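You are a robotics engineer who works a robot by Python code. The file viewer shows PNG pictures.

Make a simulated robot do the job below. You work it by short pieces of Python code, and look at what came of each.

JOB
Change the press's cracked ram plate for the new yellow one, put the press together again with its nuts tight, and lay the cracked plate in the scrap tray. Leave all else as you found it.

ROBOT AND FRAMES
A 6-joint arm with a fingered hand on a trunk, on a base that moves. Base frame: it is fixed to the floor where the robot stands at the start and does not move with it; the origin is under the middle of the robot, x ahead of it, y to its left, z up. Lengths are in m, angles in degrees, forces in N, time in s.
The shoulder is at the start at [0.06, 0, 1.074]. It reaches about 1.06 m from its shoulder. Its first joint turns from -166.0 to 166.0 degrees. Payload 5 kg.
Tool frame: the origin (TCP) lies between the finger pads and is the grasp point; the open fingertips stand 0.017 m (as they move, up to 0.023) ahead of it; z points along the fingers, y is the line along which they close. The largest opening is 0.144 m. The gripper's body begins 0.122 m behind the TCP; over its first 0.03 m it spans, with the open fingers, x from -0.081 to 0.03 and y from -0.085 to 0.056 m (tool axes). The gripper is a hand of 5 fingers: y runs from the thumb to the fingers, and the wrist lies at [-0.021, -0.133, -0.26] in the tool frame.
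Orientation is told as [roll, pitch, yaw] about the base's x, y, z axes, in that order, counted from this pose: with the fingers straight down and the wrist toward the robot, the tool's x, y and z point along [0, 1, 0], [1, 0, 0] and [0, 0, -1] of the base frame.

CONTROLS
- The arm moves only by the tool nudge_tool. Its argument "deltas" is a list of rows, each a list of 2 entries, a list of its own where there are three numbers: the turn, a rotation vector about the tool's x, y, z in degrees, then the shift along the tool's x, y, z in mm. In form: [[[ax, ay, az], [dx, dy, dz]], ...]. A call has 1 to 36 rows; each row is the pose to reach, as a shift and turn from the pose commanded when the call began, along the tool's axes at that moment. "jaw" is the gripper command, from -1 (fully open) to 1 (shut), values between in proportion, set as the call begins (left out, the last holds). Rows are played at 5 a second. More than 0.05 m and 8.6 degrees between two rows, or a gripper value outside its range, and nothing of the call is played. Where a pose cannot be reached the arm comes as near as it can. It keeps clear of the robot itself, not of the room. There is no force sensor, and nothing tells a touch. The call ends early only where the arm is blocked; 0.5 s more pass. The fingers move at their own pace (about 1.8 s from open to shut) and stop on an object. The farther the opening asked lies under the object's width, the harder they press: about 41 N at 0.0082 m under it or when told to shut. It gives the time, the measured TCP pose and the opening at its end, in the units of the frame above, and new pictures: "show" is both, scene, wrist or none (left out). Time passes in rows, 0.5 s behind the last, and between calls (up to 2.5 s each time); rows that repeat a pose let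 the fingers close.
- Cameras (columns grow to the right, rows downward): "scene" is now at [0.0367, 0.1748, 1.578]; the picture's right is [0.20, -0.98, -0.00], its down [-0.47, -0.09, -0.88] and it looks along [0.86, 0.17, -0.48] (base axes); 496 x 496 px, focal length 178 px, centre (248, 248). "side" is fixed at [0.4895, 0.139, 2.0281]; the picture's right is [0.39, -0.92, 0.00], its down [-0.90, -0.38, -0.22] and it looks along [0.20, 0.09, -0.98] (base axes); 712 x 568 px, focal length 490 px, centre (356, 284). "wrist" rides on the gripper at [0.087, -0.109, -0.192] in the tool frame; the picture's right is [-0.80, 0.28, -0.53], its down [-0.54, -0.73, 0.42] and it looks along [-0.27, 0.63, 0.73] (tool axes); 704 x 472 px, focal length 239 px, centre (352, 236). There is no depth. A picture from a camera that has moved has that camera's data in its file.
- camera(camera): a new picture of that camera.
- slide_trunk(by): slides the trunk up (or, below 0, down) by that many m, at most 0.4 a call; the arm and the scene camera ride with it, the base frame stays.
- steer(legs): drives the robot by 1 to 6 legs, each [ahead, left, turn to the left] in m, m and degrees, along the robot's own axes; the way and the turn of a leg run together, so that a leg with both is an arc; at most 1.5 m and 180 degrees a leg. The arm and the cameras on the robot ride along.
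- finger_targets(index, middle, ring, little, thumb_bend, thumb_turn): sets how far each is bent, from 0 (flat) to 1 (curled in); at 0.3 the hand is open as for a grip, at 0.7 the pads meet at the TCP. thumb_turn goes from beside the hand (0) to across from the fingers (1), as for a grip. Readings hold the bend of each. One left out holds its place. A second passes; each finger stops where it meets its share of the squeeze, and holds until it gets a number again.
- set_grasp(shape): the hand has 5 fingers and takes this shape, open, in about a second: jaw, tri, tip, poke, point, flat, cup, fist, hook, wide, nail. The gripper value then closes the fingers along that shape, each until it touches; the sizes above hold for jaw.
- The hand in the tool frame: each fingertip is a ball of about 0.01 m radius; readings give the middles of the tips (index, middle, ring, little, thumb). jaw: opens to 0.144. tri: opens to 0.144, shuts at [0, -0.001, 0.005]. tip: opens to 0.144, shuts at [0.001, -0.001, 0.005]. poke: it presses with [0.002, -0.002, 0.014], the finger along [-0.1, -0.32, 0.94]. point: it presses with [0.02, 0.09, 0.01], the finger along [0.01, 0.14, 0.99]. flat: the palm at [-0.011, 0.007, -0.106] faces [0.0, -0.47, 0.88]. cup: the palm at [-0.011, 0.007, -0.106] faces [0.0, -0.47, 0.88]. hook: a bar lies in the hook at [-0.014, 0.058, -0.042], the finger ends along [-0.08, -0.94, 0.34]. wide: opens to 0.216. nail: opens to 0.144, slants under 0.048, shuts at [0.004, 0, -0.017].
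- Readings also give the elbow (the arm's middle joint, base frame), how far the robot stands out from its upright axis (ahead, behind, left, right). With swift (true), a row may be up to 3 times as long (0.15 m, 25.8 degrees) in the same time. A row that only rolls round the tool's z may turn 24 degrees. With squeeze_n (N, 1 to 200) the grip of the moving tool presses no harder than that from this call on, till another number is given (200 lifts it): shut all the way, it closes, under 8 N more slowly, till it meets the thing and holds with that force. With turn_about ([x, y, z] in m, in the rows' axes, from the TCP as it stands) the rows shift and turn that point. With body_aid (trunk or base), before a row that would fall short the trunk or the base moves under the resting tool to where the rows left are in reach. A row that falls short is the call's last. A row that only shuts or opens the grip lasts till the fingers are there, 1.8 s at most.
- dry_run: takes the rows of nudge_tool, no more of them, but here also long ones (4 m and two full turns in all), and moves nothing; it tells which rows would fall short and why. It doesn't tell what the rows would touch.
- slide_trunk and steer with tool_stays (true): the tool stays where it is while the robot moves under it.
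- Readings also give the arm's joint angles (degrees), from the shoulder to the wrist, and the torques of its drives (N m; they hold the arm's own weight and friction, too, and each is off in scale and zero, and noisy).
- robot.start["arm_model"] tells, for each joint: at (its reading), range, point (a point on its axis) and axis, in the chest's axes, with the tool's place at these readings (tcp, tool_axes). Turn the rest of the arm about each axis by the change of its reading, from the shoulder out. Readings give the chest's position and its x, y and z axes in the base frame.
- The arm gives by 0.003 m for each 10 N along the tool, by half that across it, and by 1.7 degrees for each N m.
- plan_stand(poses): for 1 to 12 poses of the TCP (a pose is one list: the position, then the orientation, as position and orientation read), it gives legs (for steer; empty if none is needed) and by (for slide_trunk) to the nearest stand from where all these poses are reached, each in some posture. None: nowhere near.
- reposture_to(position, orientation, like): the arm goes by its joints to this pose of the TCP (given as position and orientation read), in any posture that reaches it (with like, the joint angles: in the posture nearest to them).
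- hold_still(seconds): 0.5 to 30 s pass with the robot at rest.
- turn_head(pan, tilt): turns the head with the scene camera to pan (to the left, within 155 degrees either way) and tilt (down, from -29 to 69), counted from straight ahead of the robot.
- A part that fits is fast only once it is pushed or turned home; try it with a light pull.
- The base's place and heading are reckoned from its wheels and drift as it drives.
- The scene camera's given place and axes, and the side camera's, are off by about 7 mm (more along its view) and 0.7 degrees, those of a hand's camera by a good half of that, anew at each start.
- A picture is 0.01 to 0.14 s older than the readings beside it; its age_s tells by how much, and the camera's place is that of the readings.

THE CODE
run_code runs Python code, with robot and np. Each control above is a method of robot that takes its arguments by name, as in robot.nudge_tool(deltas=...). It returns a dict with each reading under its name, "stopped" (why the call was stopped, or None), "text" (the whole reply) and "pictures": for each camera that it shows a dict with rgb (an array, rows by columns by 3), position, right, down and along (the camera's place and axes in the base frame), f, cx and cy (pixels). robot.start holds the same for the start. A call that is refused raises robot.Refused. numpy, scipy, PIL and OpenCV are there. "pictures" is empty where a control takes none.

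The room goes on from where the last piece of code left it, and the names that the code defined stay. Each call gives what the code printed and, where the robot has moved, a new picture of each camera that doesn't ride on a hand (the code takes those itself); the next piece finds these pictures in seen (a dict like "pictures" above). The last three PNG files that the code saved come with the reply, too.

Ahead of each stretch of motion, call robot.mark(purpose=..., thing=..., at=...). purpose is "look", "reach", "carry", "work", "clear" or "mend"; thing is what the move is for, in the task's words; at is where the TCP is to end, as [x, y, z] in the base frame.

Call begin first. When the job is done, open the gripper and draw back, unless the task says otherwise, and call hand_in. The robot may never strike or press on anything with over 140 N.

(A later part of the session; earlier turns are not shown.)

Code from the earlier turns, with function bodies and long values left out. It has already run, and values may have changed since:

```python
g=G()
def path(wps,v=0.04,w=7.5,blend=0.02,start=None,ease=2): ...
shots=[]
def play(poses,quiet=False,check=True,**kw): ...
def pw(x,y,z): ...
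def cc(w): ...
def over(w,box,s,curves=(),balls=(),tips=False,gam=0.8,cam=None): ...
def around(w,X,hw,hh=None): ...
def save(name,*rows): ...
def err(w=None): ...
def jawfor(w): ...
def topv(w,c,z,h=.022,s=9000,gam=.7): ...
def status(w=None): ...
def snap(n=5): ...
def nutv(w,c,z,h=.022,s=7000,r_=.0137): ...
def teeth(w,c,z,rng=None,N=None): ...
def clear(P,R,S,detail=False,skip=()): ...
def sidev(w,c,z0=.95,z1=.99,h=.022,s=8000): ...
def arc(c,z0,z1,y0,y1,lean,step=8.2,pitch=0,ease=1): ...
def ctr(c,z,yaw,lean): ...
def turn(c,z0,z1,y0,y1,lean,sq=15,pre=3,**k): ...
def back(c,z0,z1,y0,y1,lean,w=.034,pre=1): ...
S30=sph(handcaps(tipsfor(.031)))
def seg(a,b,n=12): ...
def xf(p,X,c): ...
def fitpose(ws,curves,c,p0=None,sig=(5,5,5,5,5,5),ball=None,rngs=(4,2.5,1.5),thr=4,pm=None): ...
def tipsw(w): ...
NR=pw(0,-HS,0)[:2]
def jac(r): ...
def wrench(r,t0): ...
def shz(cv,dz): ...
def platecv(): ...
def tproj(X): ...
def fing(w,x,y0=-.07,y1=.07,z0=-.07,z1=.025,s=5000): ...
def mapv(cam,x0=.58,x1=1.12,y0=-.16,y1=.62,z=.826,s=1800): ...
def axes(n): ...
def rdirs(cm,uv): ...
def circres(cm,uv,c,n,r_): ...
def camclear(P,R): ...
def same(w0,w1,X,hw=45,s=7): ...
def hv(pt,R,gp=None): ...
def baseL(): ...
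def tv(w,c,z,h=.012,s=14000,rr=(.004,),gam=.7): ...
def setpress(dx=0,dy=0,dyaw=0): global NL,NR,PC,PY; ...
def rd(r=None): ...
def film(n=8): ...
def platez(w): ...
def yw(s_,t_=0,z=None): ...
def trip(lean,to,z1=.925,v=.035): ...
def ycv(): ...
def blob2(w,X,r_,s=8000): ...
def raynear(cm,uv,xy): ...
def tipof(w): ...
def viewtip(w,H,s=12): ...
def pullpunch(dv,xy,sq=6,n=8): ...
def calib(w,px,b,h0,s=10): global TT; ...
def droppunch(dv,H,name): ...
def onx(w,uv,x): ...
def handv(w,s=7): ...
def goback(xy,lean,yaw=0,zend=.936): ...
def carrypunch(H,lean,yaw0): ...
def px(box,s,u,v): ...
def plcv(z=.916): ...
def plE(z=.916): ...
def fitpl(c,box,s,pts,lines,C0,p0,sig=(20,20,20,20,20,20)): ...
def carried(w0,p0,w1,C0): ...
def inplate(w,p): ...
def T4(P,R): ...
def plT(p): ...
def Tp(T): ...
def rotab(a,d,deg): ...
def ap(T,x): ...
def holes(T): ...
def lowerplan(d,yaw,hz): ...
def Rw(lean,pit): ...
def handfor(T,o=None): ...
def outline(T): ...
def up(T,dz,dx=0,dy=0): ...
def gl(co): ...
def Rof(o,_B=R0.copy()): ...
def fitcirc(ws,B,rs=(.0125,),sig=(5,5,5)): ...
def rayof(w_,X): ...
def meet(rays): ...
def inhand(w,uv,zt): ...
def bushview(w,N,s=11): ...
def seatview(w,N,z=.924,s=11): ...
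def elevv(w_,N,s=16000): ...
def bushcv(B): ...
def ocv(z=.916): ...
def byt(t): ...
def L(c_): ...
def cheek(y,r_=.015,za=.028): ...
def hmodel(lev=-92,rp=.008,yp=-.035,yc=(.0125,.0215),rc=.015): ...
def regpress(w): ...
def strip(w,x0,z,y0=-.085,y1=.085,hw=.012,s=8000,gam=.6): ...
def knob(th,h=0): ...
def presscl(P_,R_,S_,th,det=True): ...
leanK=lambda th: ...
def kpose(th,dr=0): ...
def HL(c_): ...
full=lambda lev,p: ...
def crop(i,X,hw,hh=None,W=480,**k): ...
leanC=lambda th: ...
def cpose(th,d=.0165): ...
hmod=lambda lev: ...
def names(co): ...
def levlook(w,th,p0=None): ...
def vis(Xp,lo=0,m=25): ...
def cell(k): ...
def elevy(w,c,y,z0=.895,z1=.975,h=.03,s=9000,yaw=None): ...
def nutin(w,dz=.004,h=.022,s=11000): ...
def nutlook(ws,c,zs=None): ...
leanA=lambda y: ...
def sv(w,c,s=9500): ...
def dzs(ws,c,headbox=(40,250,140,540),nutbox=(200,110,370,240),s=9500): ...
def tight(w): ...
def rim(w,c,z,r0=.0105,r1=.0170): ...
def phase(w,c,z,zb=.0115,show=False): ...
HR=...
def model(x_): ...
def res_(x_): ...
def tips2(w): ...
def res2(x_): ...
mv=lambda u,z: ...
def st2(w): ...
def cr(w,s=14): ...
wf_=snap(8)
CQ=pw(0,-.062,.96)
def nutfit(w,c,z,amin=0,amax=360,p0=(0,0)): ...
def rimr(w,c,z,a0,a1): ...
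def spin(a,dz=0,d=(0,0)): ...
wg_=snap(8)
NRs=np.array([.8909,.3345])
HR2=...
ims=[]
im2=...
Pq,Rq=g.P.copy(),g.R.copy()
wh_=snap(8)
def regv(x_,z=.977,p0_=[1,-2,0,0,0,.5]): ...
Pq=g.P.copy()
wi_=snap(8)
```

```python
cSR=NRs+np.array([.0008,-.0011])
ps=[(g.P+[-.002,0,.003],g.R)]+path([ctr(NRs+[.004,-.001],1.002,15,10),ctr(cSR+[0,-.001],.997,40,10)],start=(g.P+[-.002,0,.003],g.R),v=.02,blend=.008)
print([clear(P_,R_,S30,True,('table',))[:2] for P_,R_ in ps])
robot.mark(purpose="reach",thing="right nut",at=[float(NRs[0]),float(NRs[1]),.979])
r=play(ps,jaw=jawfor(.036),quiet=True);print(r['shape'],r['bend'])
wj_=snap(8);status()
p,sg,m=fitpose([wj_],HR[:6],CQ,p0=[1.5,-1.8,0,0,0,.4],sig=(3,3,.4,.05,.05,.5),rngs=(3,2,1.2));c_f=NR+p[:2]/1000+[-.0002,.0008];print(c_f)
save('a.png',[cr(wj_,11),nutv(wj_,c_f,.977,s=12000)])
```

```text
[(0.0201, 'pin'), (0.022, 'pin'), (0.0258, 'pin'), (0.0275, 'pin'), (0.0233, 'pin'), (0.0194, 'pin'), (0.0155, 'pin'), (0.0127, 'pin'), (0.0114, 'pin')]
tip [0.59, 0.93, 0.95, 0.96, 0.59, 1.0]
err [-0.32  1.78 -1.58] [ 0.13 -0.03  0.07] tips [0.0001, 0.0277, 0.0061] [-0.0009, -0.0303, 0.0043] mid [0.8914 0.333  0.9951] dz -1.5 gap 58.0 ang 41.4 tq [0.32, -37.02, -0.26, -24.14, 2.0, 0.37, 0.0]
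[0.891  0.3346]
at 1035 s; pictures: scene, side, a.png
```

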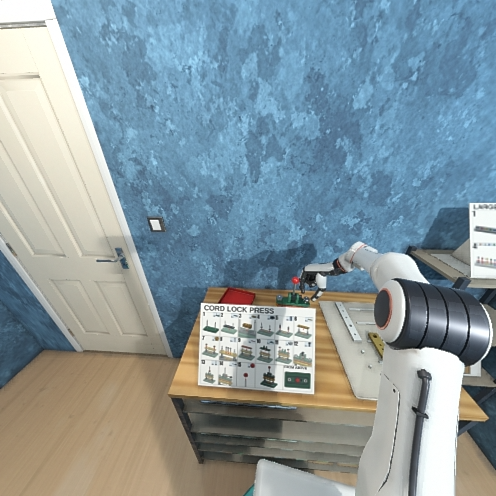

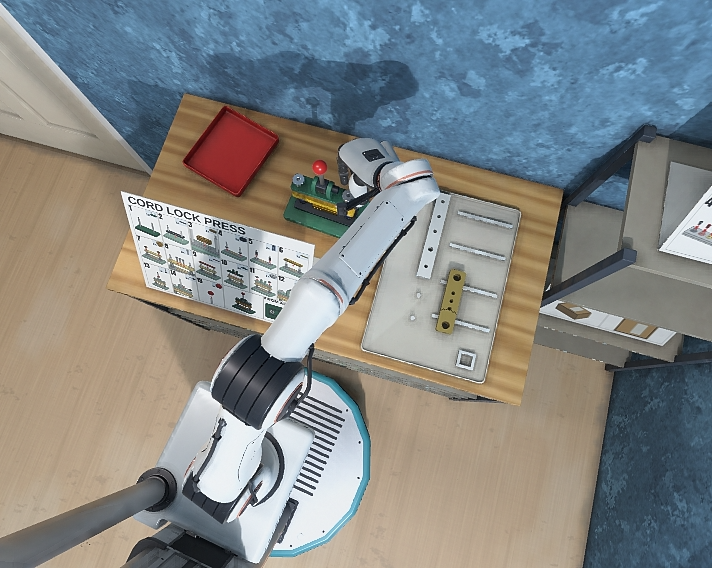

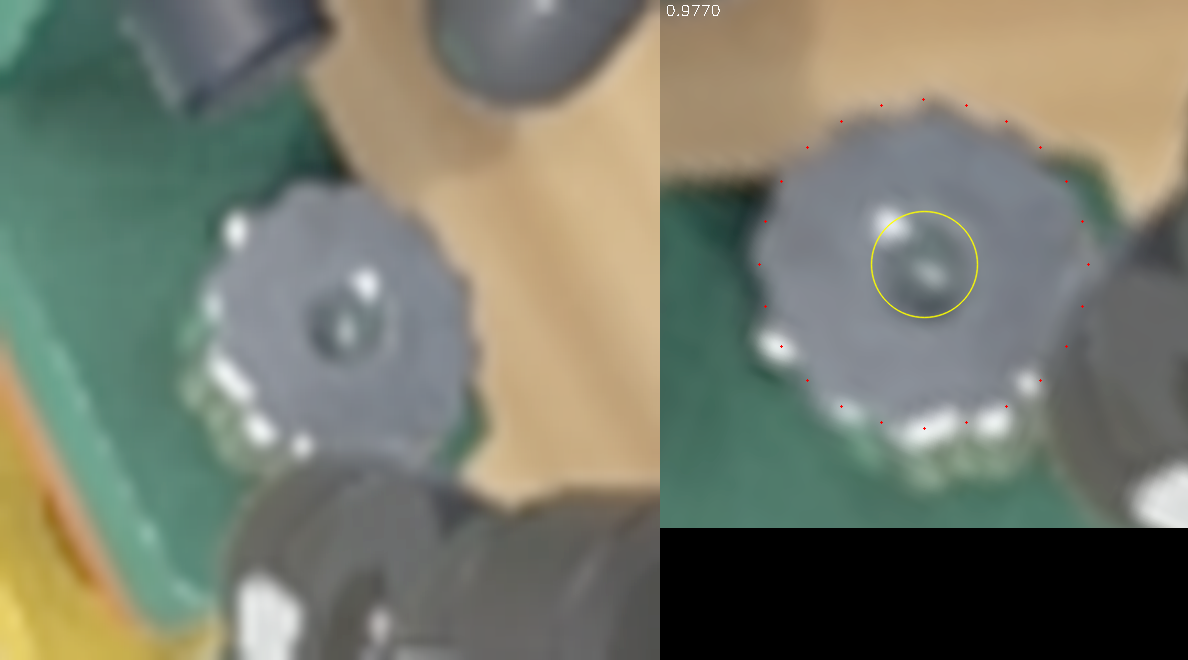

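```python
cSR=np.array([.8914,.3336])
r=play(path([ctr(cSR,.9742,42,10)],v=.012),quiet=True)
robot.mark(purpose="work",thing="right nut",at=[float(NRs[0]),float(NRs[1]),.979])
r=play([ctr(cSR,.9742,42,10)]*4,jaw=1,squeeze_n=11,quiet=True);wa=snap();status()
gap=np.linalg.norm(np.diff(tipsw(wa),axis=0))
if .04<gap<.049:
    turn(cSR,.9742,.9733,42,-42,10,sq=11,pre=0);wb=snap();status()
else: wb=wa
save('a.png',[nutv(x_,NRs,.977,s=11000) for x_ in (wa,wb)],[sidev(x_,NRs,.945,1.0,.022,9000) for x_ in (wa,wb)])
```

```text
err [-0.92  1.82 -1.79] [ 0.1   0.12 -0.19] tips [0.0, 0.0215, 0.0059] [-0.0001, -0.0231, 0.0031] mid [0.8907 0.3348 0.9728] dz -2.7 gap 44.7 ang 42.6 tq [1.75, -37.87, -0.27, -22.52, 1.49, 0.52, -0.22]
err [ 0.04  0.48 -1.57] [ 0.04 -0.05 -0.04] tips [0.0006, 0.0211, 0.0044] [0.001, -0.0232, 0.004] mid [0.8911 0.3345 0.9726] dz -0.5 gap 44.3 ang -42.5 tq [0.72, -30.47, -0.16, -23.02, -0.68, -1.11, -0.16]
at 1042 s; pictures: scene, side, a.png
```

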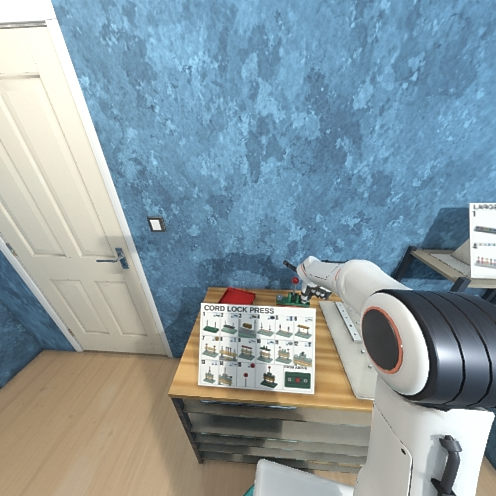

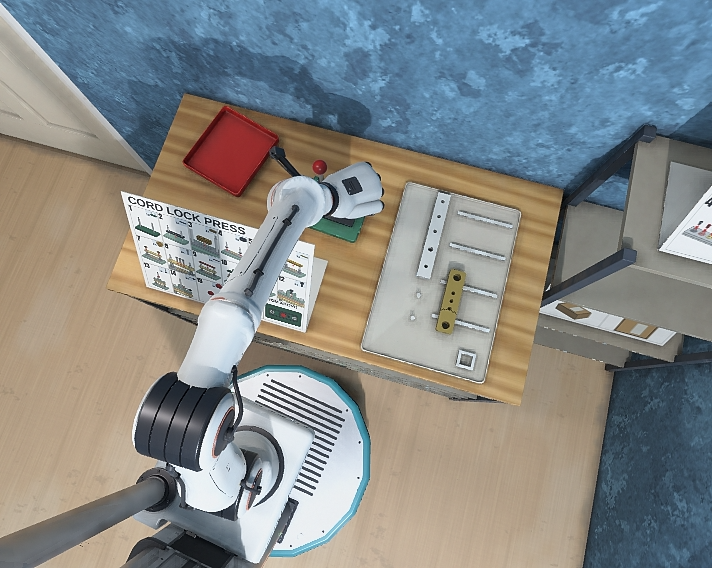

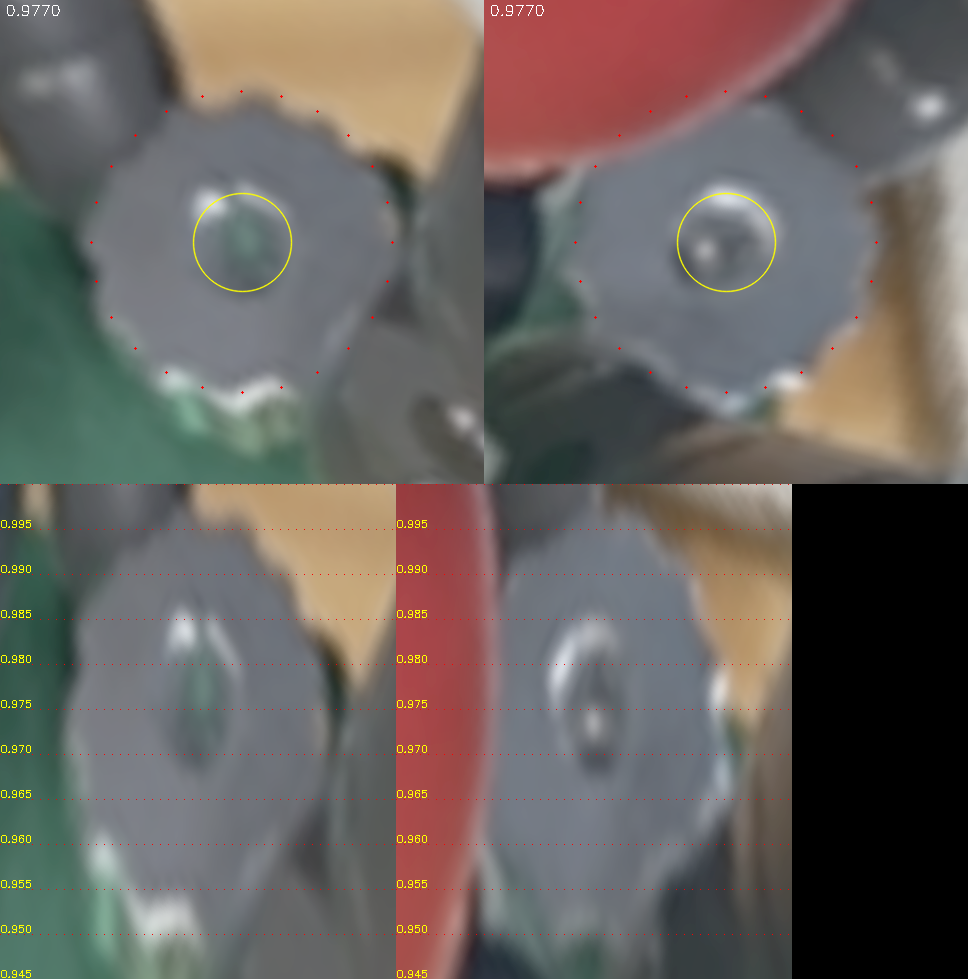

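```python
z=.9737;nR_str=1;seqR=[]
back(cSR,.9733,z,-42,44,10,w=.035,pre=2);w=snap();status();seqR.append(w)
for k in range(7):
    turn(cSR,z,z-.0005,44,-43,10,sq=13,pre=3);z-=.00029;nR_str+=1
    back(cSR,z-.0002,z,-43,44,10,w=.035,pre=2)
    if k in (2,6): w=snap();status();seqR.append(w)
def rheight(x_):
    p,sg,m=fitpose([x_],HR[:6],CQ,p0=[1.5,-1.8,0,0,0,.4],sig=(3,3,.4,.05,.05,.5),rngs=(3,2,1.2));c_f=NR+p[:2]/1000+[-.0002,.0008]
    d=cc(x_)['position']-np.r_[c_f,.975];dv=d[:2]/d[2];o=nutfit(x_,c_f,.975)-c_f
    return round(.975-float(o@dv/(dv@dv)),4),c_f
hs=[rheight(x_) for x_ in [wj_]+seqR];print([h_[0] for h_ in hs],z)
save('a.png',[nutv(x_,h_[1],.975,s=10000) for x_,h_ in zip([wj_]+seqR,hs)])
```

```text
err [-0.89  0.84 -1.32] [-0.04 -0.11  0.01] tips [0.0, 0.0275, 0.0062] [0.0001, -0.0288, 0.0039] mid [0.8907 0.334  0.9722] dz -2.2 gap 56.3 ang 44.3 tq [0.8, -37.79, -0.67, -23.73, 2.07, 0.64, -0.05]
err [-0.65  1.09 -1.63] [0.05 0.22 0.03] tips [0.0, 0.0286, 0.0042] [0.0006, -0.0289, 0.0038] mid [0.8912 0.3347 0.9722] dz -0.6 gap 57.5 ang 43.5 tq [1.09, -38.28, -1.29, -23.28, 1.97, 0.58, -0.13]
err [-1.22  1.98 -1.98] [ 0.01  0.16 -0.12] tips [-0.0006, 0.0285, 0.005] [0.0001, -0.0283, 0.0054] mid [0.8911 0.3355 0.9694] dz 0.2 gap 56.8 ang 43.1 tq [0.96, -38.14, -0.09, -23.4, 2.02, 0.58, -0.12]
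[0.977, 0.9769, 0.9757, 0.9749] 0.9716699999999999
at 1104 s; pictures: scene, side, a.png
```

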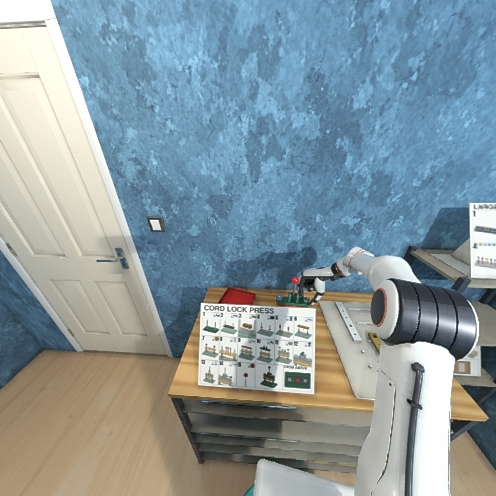

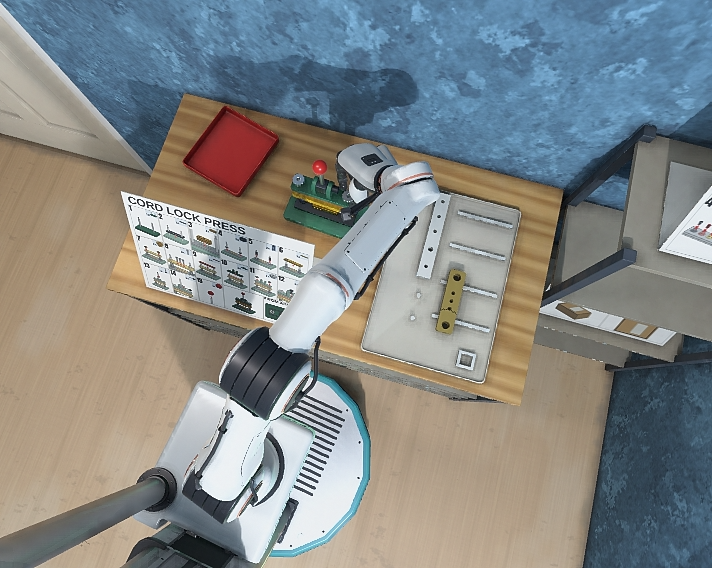

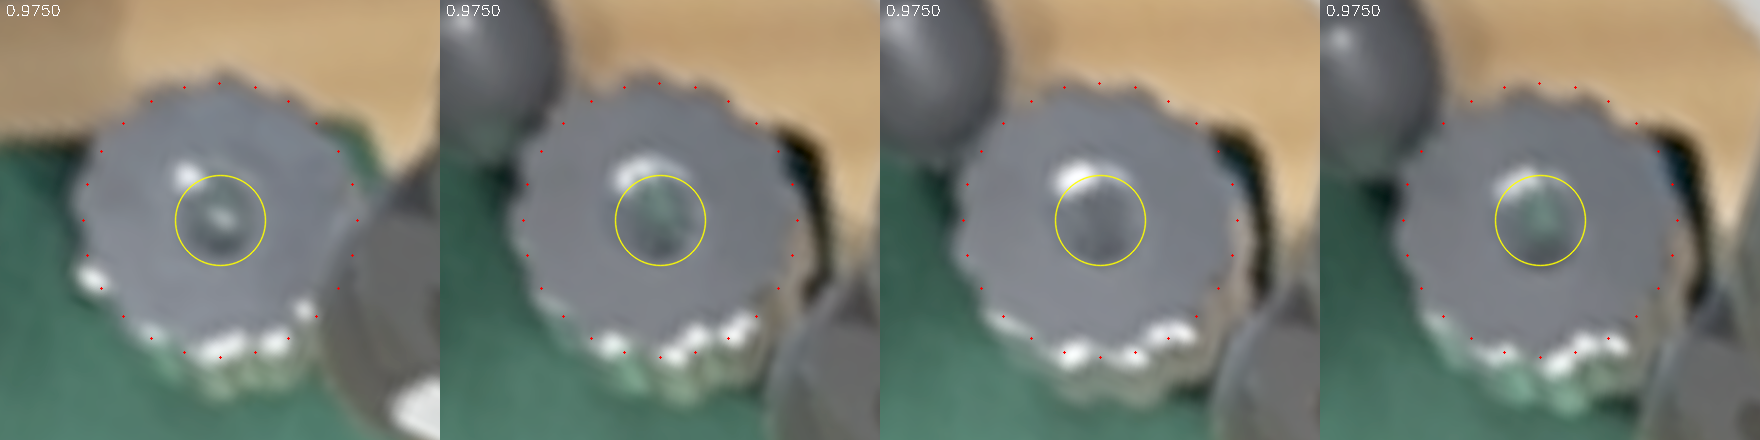

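```python
z=.9716
def twist(r_q): t=r_q['fingertips'];return (t[0][0]-t[4][0])*1000,np.linalg.norm(np.array(t[0])-t[4])*1000
for k in range(12):
    r=turn(cSR,z,z-.0004,44,-43,10,sq=13 if nR_str<14 else 16,pre=3);z=max(z-.00029,.9697);nR_str+=1
    tw,gp_=twist(g.r);print(nR_str,'twist %.1f gap %.1f'%(tw,gp_),g.r['joint torques'][6],end=' | ')
    if tw>2.6 or gp_<39: break
    if k==11: break
    back(cSR,z-.0001,z,-43,44,10,w=.035,pre=2)
    if nR_str in (13,16): w=snap();seqR.append(w);print('top',rheight(w)[0])
w=snap();status();eR=w
save('a.png',[nutv(x_,NRs,.972,s=10000) for x_ in (seqR[-1],w)],[over(w,around(w,np.r_[NRs,.97],45),6,tips=True)])
```

```text
9 twist -0.4 gap 43.3 0.02 | 10 twist 0.3 gap 44.8 0.08 | 11 twist 0.2 gap 43.9 -0.03 | 12 twist 0.2 gap 44.3 0.11 | 13 twist 1.5 gap 38.1 0.02 | err [ 0.81  0.72 -1.91] [ 0.34 -0.25  0.08] tips [0.0008, 0.0173, 0.0045] [-0.0007, -0.0208, 0.0038] mid [0.8909 0.3347 0.9689] dz -0.4 gap 38.1 ang -40.5 tq [0.51, -30.83, -0.15, -25.41, -0.87, -1.65, 0.02]
at 1141 s; pictures: scene, side, a.png
```

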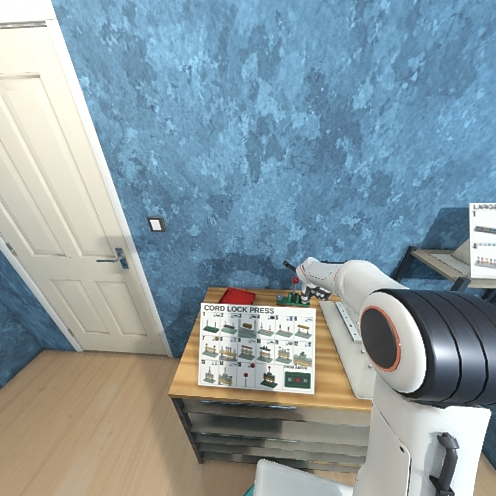

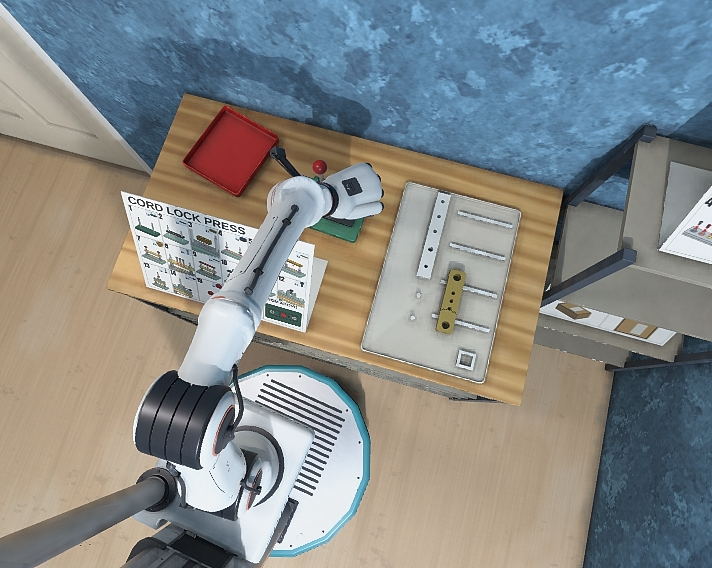

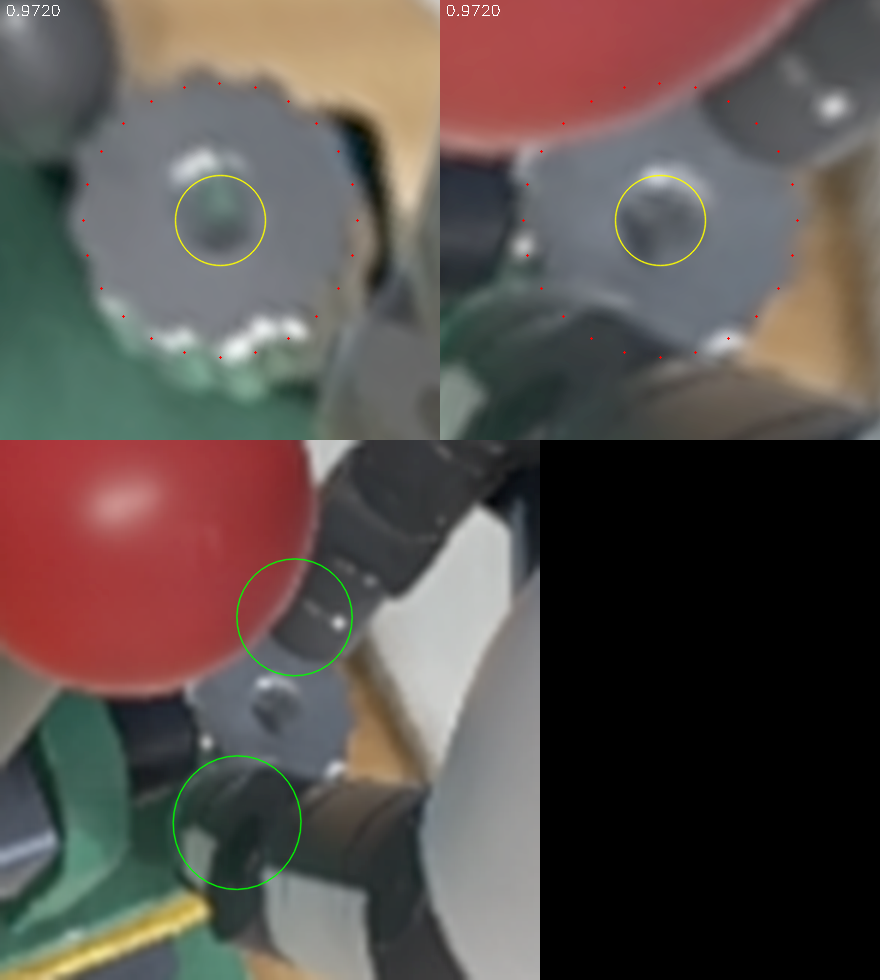

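```python
for k in range(8):
    back(cSR,z-.0001,z,-43,44,10,w=.035,pre=3 if gp_<40 else 2)
    if nR_str in (13,16,18): w=snap();seqR.append(w);print('top',rheight(w)[0])
    r=turn(cSR,z,z-.0003,44,-43,10,sq=13 if nR_str<15 else 16,pre=3);z=max(z-.00029,.9696);nR_str+=1
    tw,gp_=twist(g.r);print(nR_str,'twist %.1f gap %.1f'%(tw,gp_),g.r['joint torques'][6],end=' | ')
    if tw>2.4 or gp_<34: break
w=snap();status();eR=w
save('a.png',[nutv(x_,NRs,.972,s=10000) for x_ in (seqR[-1],w)],[over(w,around(w,np.r_[NRs,.97],45),6,tips=True)])
```

```text
top 0.9727
14 twist 2.4 gap 37.6 -0.07 | err [ 0.65  0.68 -2.05] [-0.07  0.11 -0.09] tips [0.0014, 0.017, 0.0043] [-0.001, -0.0205, 0.0029] mid [0.8907 0.3347 0.9691] dz -1.0 gap 37.6 ang -39.1 tq [0.13, -30.56, -0.26, -24.47, -1.01, -1.32, -0.07]
at 1149 s; pictures: scene, side, a.png
```

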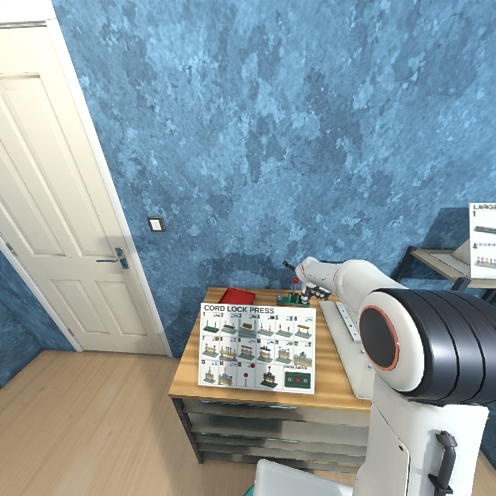

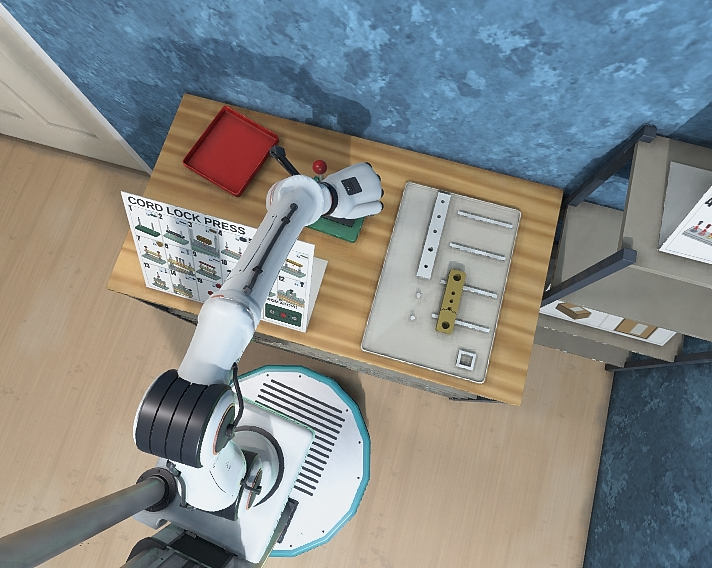

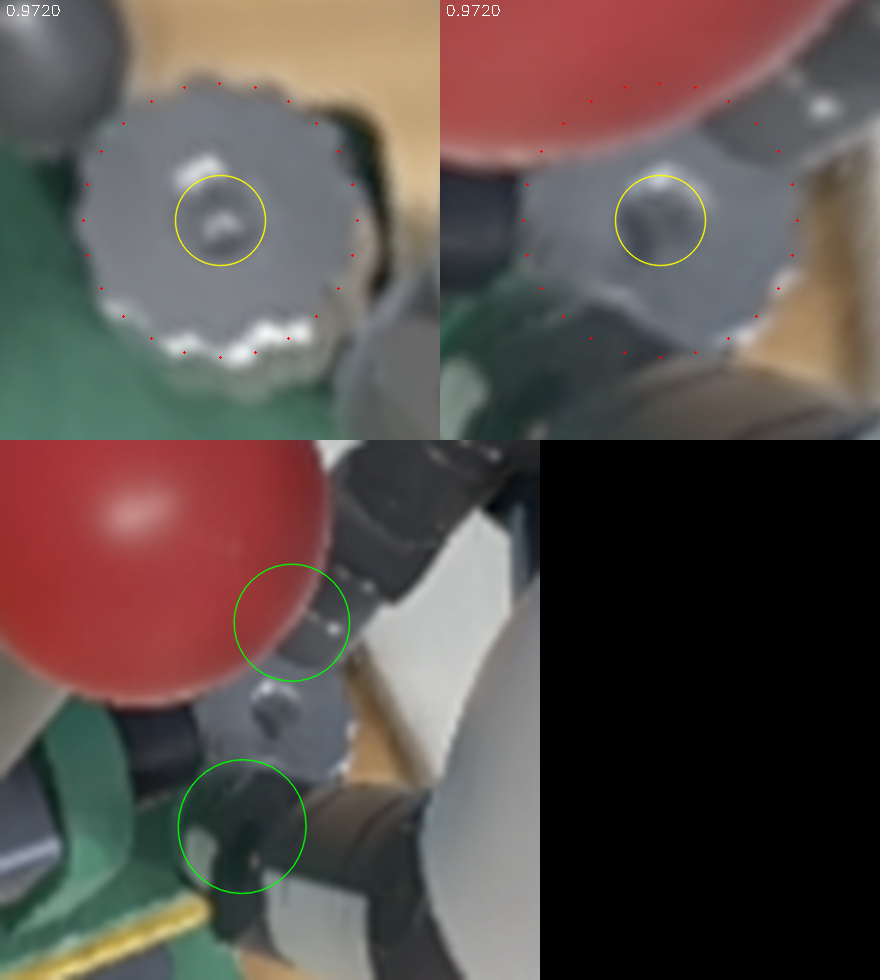

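```python
back(cSR,.9698,.9694,-43,44,10,w=.035,pre=3);u0=snap(8);status();print('top',rheight(u0)[0])
cU=cSR+np.array([.0002,0])
turn(cU,.9692,.9692,44,29,10,sq=19,pre=4);u1=snap(8);status()
play(arc(cU,.9692,.9691,29,14,10),quiet=True,check=False);u2=snap(8);status()
for x_ in (seqR[-1],u0,u1,u2): print(teeth(x_,NRs,.9722,N=12),phase(x_,NRs,.9722))
save('a.png',[topv(x_,NRs,.9722,.02,11000,.8) for x_ in (seqR[-1],u0,u1,u2)])
```

```text
err [-0.7   1.8  -1.11] [-0.07  0.29  0.09] tips [0.0015, 0.0277, 0.0061] [0.0003, -0.0279, 0.0051] mid [0.8906 0.336  0.9678] dz -1.0 gap 55.6 ang 45.5 tq [0.74, -37.56, -0.52, -23.3, 1.87, 0.61, -0.01]
top 0.9723
err [ 0.35  1.34 -1.05] [ 0.13  0.26 -0.09] tips [0.0015, 0.0165, 0.0054] [-0.0023, -0.0189, 0.0045] mid [0.8918 0.3338 0.968 ] dz -0.3 gap 35.6 ang 35.2 tq [-0.37, -35.86, -0.67, -22.99, 2.13, 0.12, -0.01]
err [ 0.35  1.69 -0.79] [0.36 0.34 0.15] tips [0.0015, 0.0165, 0.0054] [-0.0029, -0.0188, 0.0041] mid [0.8917 0.334  0.9684] dz -0.6 gap 35.6 ang 21.5 tq [-0.49, -32.51, -0.48, -24.19, 1.7, -0.59, 0.14]
[(12, np.float64(0.52), np.float64(8.9), np.float64(17.9), 73, 212)] [(np.float64(0.3), 7.3), (np.float64(0.39), 6.6), (np.float64(0.22), 6.2)]
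[(12, np.float64(0.61), np.float64(-14.2), np.float64(17.1), 76, 205)] [(np.float64(0.3), 13.0), (np.float64(0.33), 13.3), (np.float64(0.08), 5.4)]
[(12, np.float64(0.41), np.float64(-1.3), np.float64(17.6), 77, 321)] [(np.float64(0.39), -0.9), (np.float64(0.21), -3.5), (np.float64(0.19), 12.5)]
[(12, np.float64(0.45), np.float64(10.5), np.float64(12.1), 78, 305)] [(np.float64(0.28), 12.2), (np.float64(0.24), 12.7), (np.float64(0.03), -2.9)]
at 1157 s; pictures: scene, side, a.png
```

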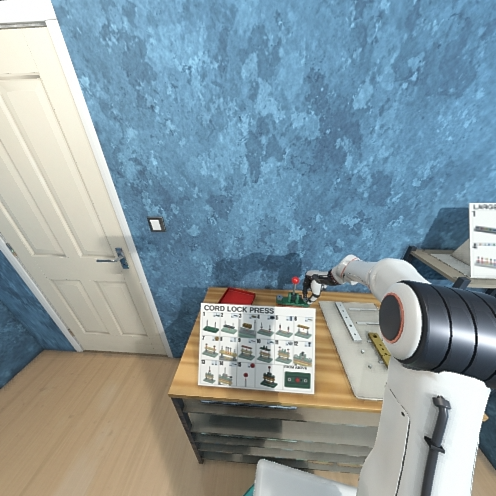

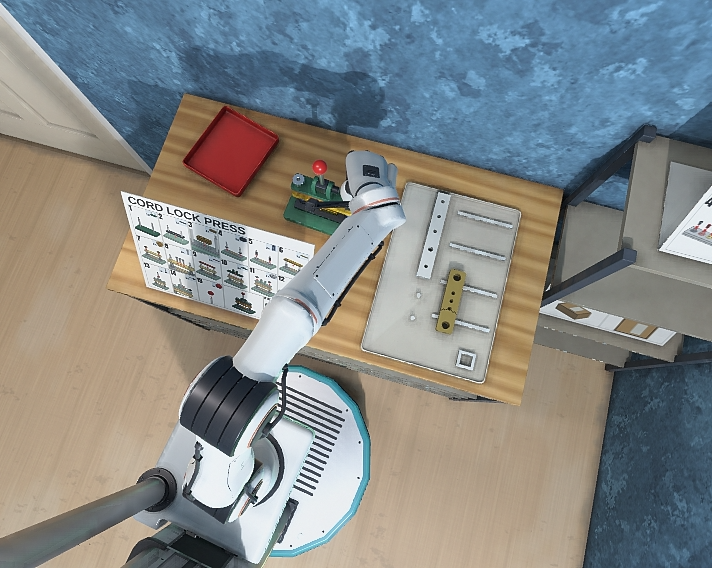

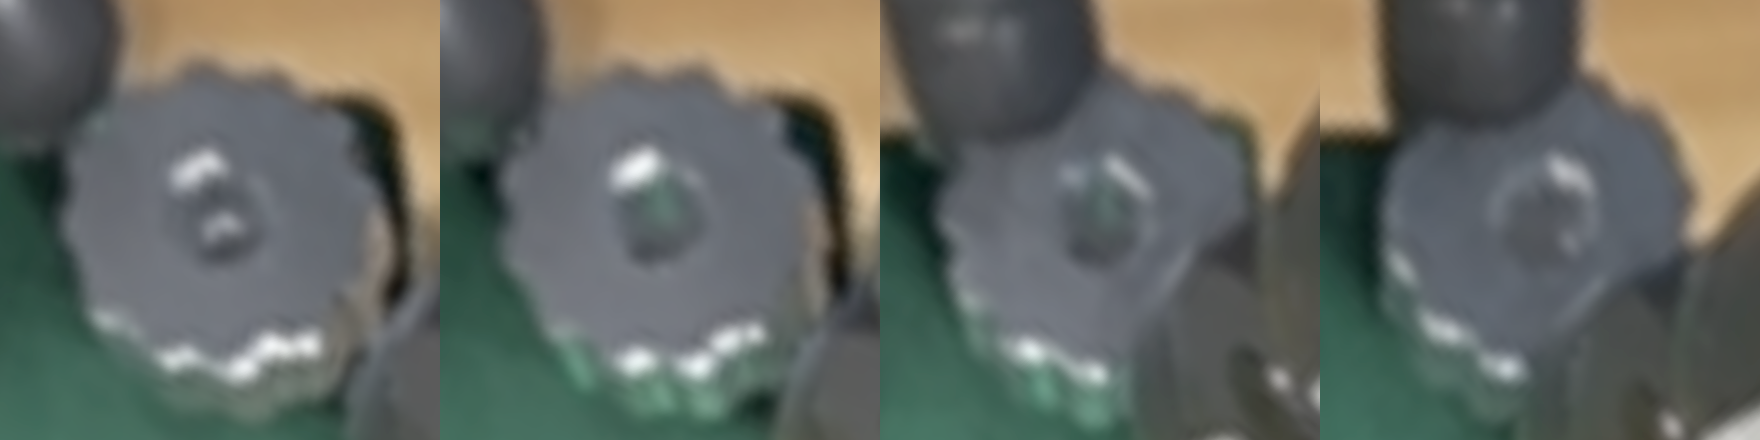

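```python
us=[u2];ys=[14,-1,-16,-31,-43]
for y0_,y1_ in zip(ys[:-1],ys[1:]):
    play(arc(cU,.9693,.9693,y0_,y1_,10),quiet=True,check=False);x_=snap(8);us.append(x_)
    print(y1_,'twist %.1f gap %.1f'%twist(g.r),err(x_)[0],phase(x_,NRs,.9720))
    if twist(g.r)[0]>7 or twist(g.r)[1]<31: break
save('a.png',[topv(x_,NRs,.972,.02,9500,.8) for x_ in us])
```

```text
-1 twist 4.0 gap 36.7 [ 0.71  0.9  -1.37] [(np.float64(0.26), -4.4), (np.float64(0.22), -2.2), (np.float64(0.13), -4.2)]
-16 twist 4.5 gap 35.8 [ 0.45  1.07 -1.73] [(np.float64(0.12), 12.9), (np.float64(0.39), 13.8), (np.float64(0.17), 8.9)]
-31 twist 5.6 gap 35.5 [ 0.49  1.05 -1.47] [(np.float64(0.14), -3.9), (np.float64(0.16), 1.6), (np.float64(0.08), -7.7)]
-43 twist 5.2 gap 35.6 [ 0.64  0.79 -1.25] [(np.float64(0.15), 13.1), (np.float64(0.28), -6.7), (np.float64(0.16), 11.9)]
at 1161 s; pictures: scene, side, a.png
```

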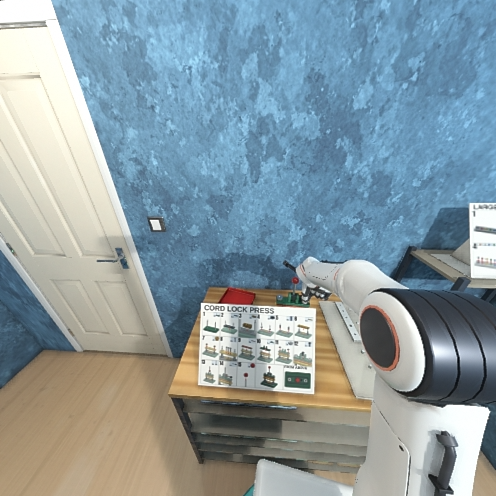

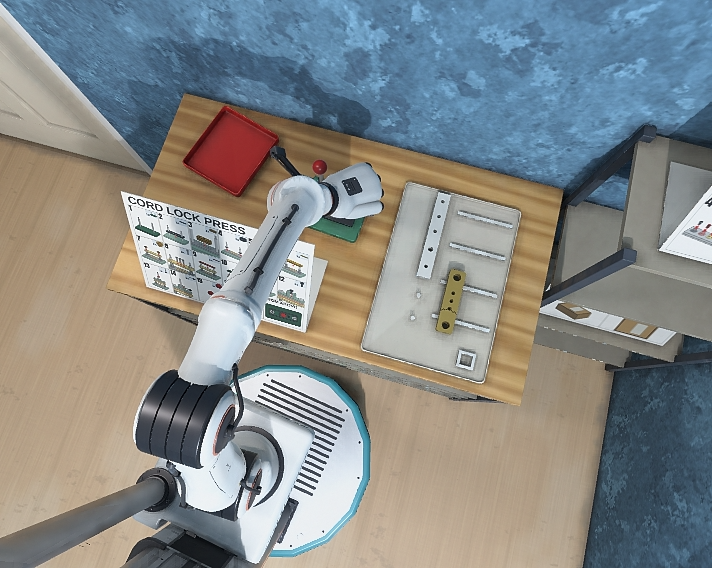

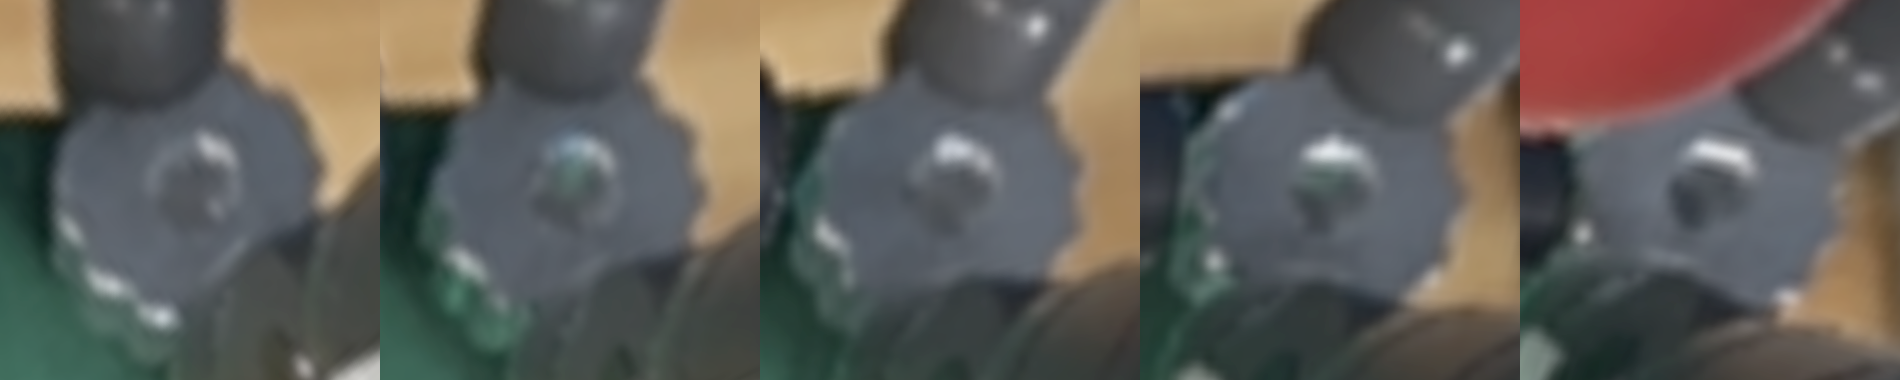

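```python
def ph(x_):
    o=phase(x_,NRs,.9718);zc=sum(a_*np.exp(12j*np.radians(p_))*wt for (a_,p_),wt in zip(o,(1,1,.5)));return round(float(np.degrees(np.angle(zc))/12),1),round(abs(zc),2)
back(cSR,.9697,.9699,-43,44,10,w=.035,pre=3);v0=snap(8);print('top',rheight(v0)[0],ph(v0))
turn(cU,.9698,.9698,44,-1,10,sq=19,pre=4);v1=snap(8);print('twist %.1f gap %.1f'%twist(g.r),err(v1)[0],ph(v1),phase(v1,NRs,.9718));vs=[v0,v1]
d_=(ph(v0)[0]-ph(v1)[0])%30
if 9<d_<21 and twist(g.r)[1]>31:
    play(arc(cU,.9698,.9698,-1,-43,10),quiet=True,check=False);v2=snap(8);print('twist %.1f gap %.1f'%twist(g.r),err(v2)[0],ph(v2),phase(v2,NRs,.9718));vs.append(v2)
save('a.png',[topv(x_,NRs,.972,.02,11000,.8) for x_ in vs])
```

```text
top 0.973 (12.8, np.float64(0.85))
twist 7.3 gap 26.1 [ 2.69 -5.84 -2.16] (7.2, np.float64(0.87)) [(np.float64(0.37), 8.8), (np.float64(0.41), 6.9), (np.float64(0.3), 3.6)]
at 1169 s; pictures: scene, side, a.png
```

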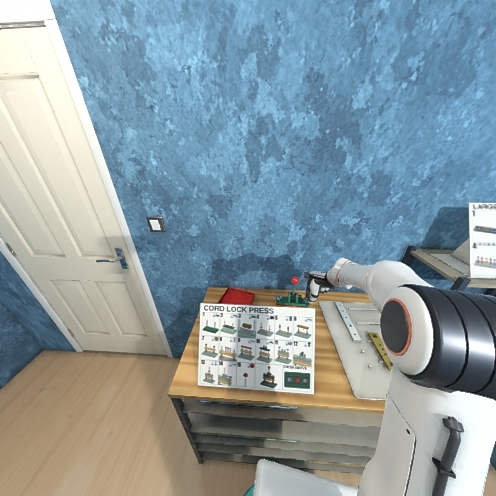

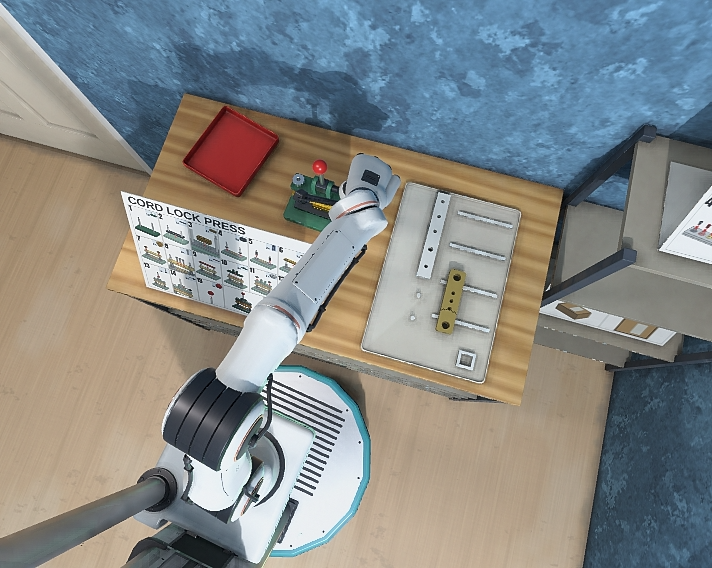

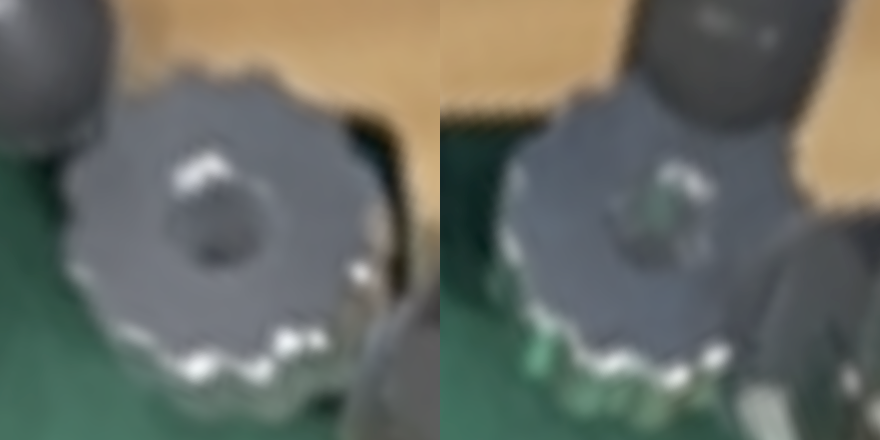

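```python
print(g.r['joint torques'])
back(cSR,.9702,.9706,-1,30,10,w=.036,pre=3);v3=snap(8);status();print(ph(v3),phase(v3,NRs,.9718))
p,sg,m=fitpose([v3],HR[:6],CQ,p0=[1.5,-1.8,0,0,0,.4],sig=(3,3,.4,.05,.05,.5),rngs=(3,2,1.2));print(p,rheight(v3))
save('a.png',[topv(x_,NRs,.972,.02,11000,.8) for x_ in (v0,v1,v3)],[over(v3,around(v3,np.r_[NRs,.97],45),6,tips=True)])
```

```text
[-7.24, -32.15, -0.52, -20.03, 2.33, 1.55, 0.47]
err [ 0.73  2.42 -1.24] [ 0.02 -0.05  0.29] tips [0.0, 0.0275, 0.0042] [-0.0002, -0.0289, 0.0038] mid [0.8924 0.3353 0.9702] dz -0.3 gap 56.4 ang 30.6 tq [0.69, -35.43, 0.07, -23.45, 1.71, 0.14, 0.03]
(9.9, np.float64(0.56)) [(np.float64(0.31), 10.8), (np.float64(0.17), 9.5), (np.float64(0.19), 7.9)]
[ 1.3087 -1.3427 -0.0209  0.0061 -0.0007  0.1868] (0.9716, array([0.8909, 0.3348]))
at 1172 s; pictures: scene, side, a.png
```

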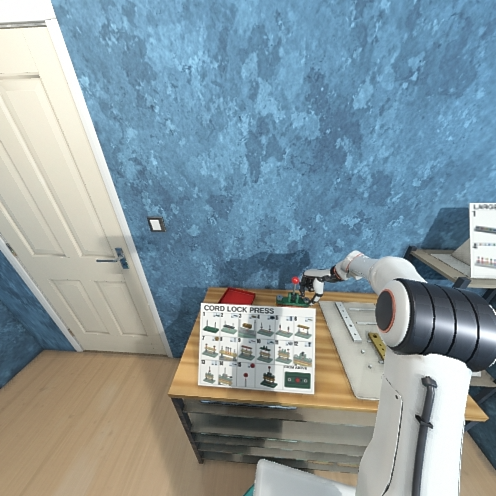

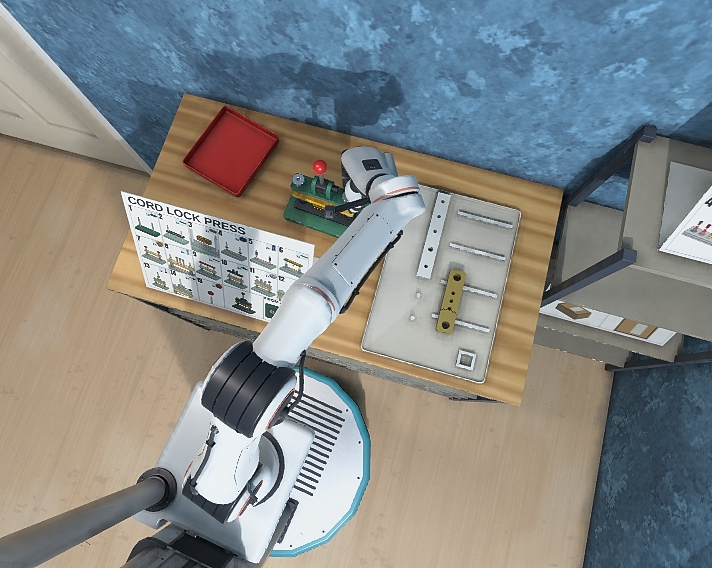

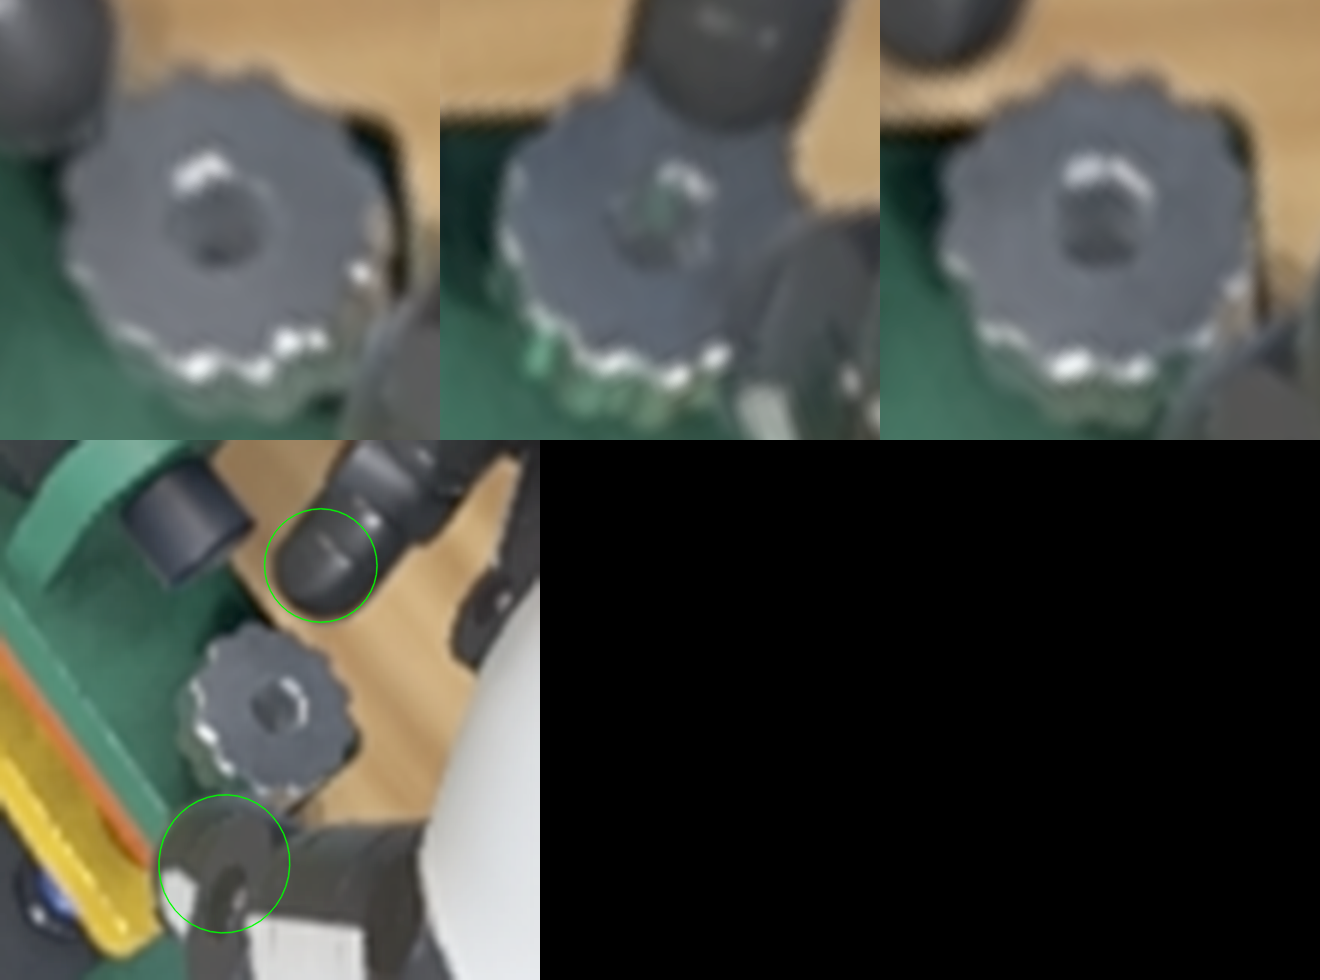

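```python
cU=cSR+np.array([-.0011,-.0005])
turn(cU,.9699,.9699,30,15,10,sq=19,pre=5);v4=snap(8);status();print(ph(v4),phase(v4,NRs,.9718))
save('a.png',[topv(x_,NRs,.972,.02,11000,.8) for x_ in (v3,v4)])
```

```text
err [ 0.68  0.79 -1.49] [-0.04 -0.2   0.07] tips [0.0011, 0.0182, 0.0052] [-0.0009, -0.018, 0.0033] mid [0.8917 0.3336 0.9691] dz -1.4 gap 36.3 ang 18.7 tq [-0.79, -31.03, 0.08, -22.27, 1.14, -0.31, 0.02]
(9.5, np.float64(0.52)) [(np.float64(0.32), 10.4), (np.float64(0.21), 8.0), (np.float64(0.01), 12.5)]
at 1174 s; pictures: scene, side, a.png
```

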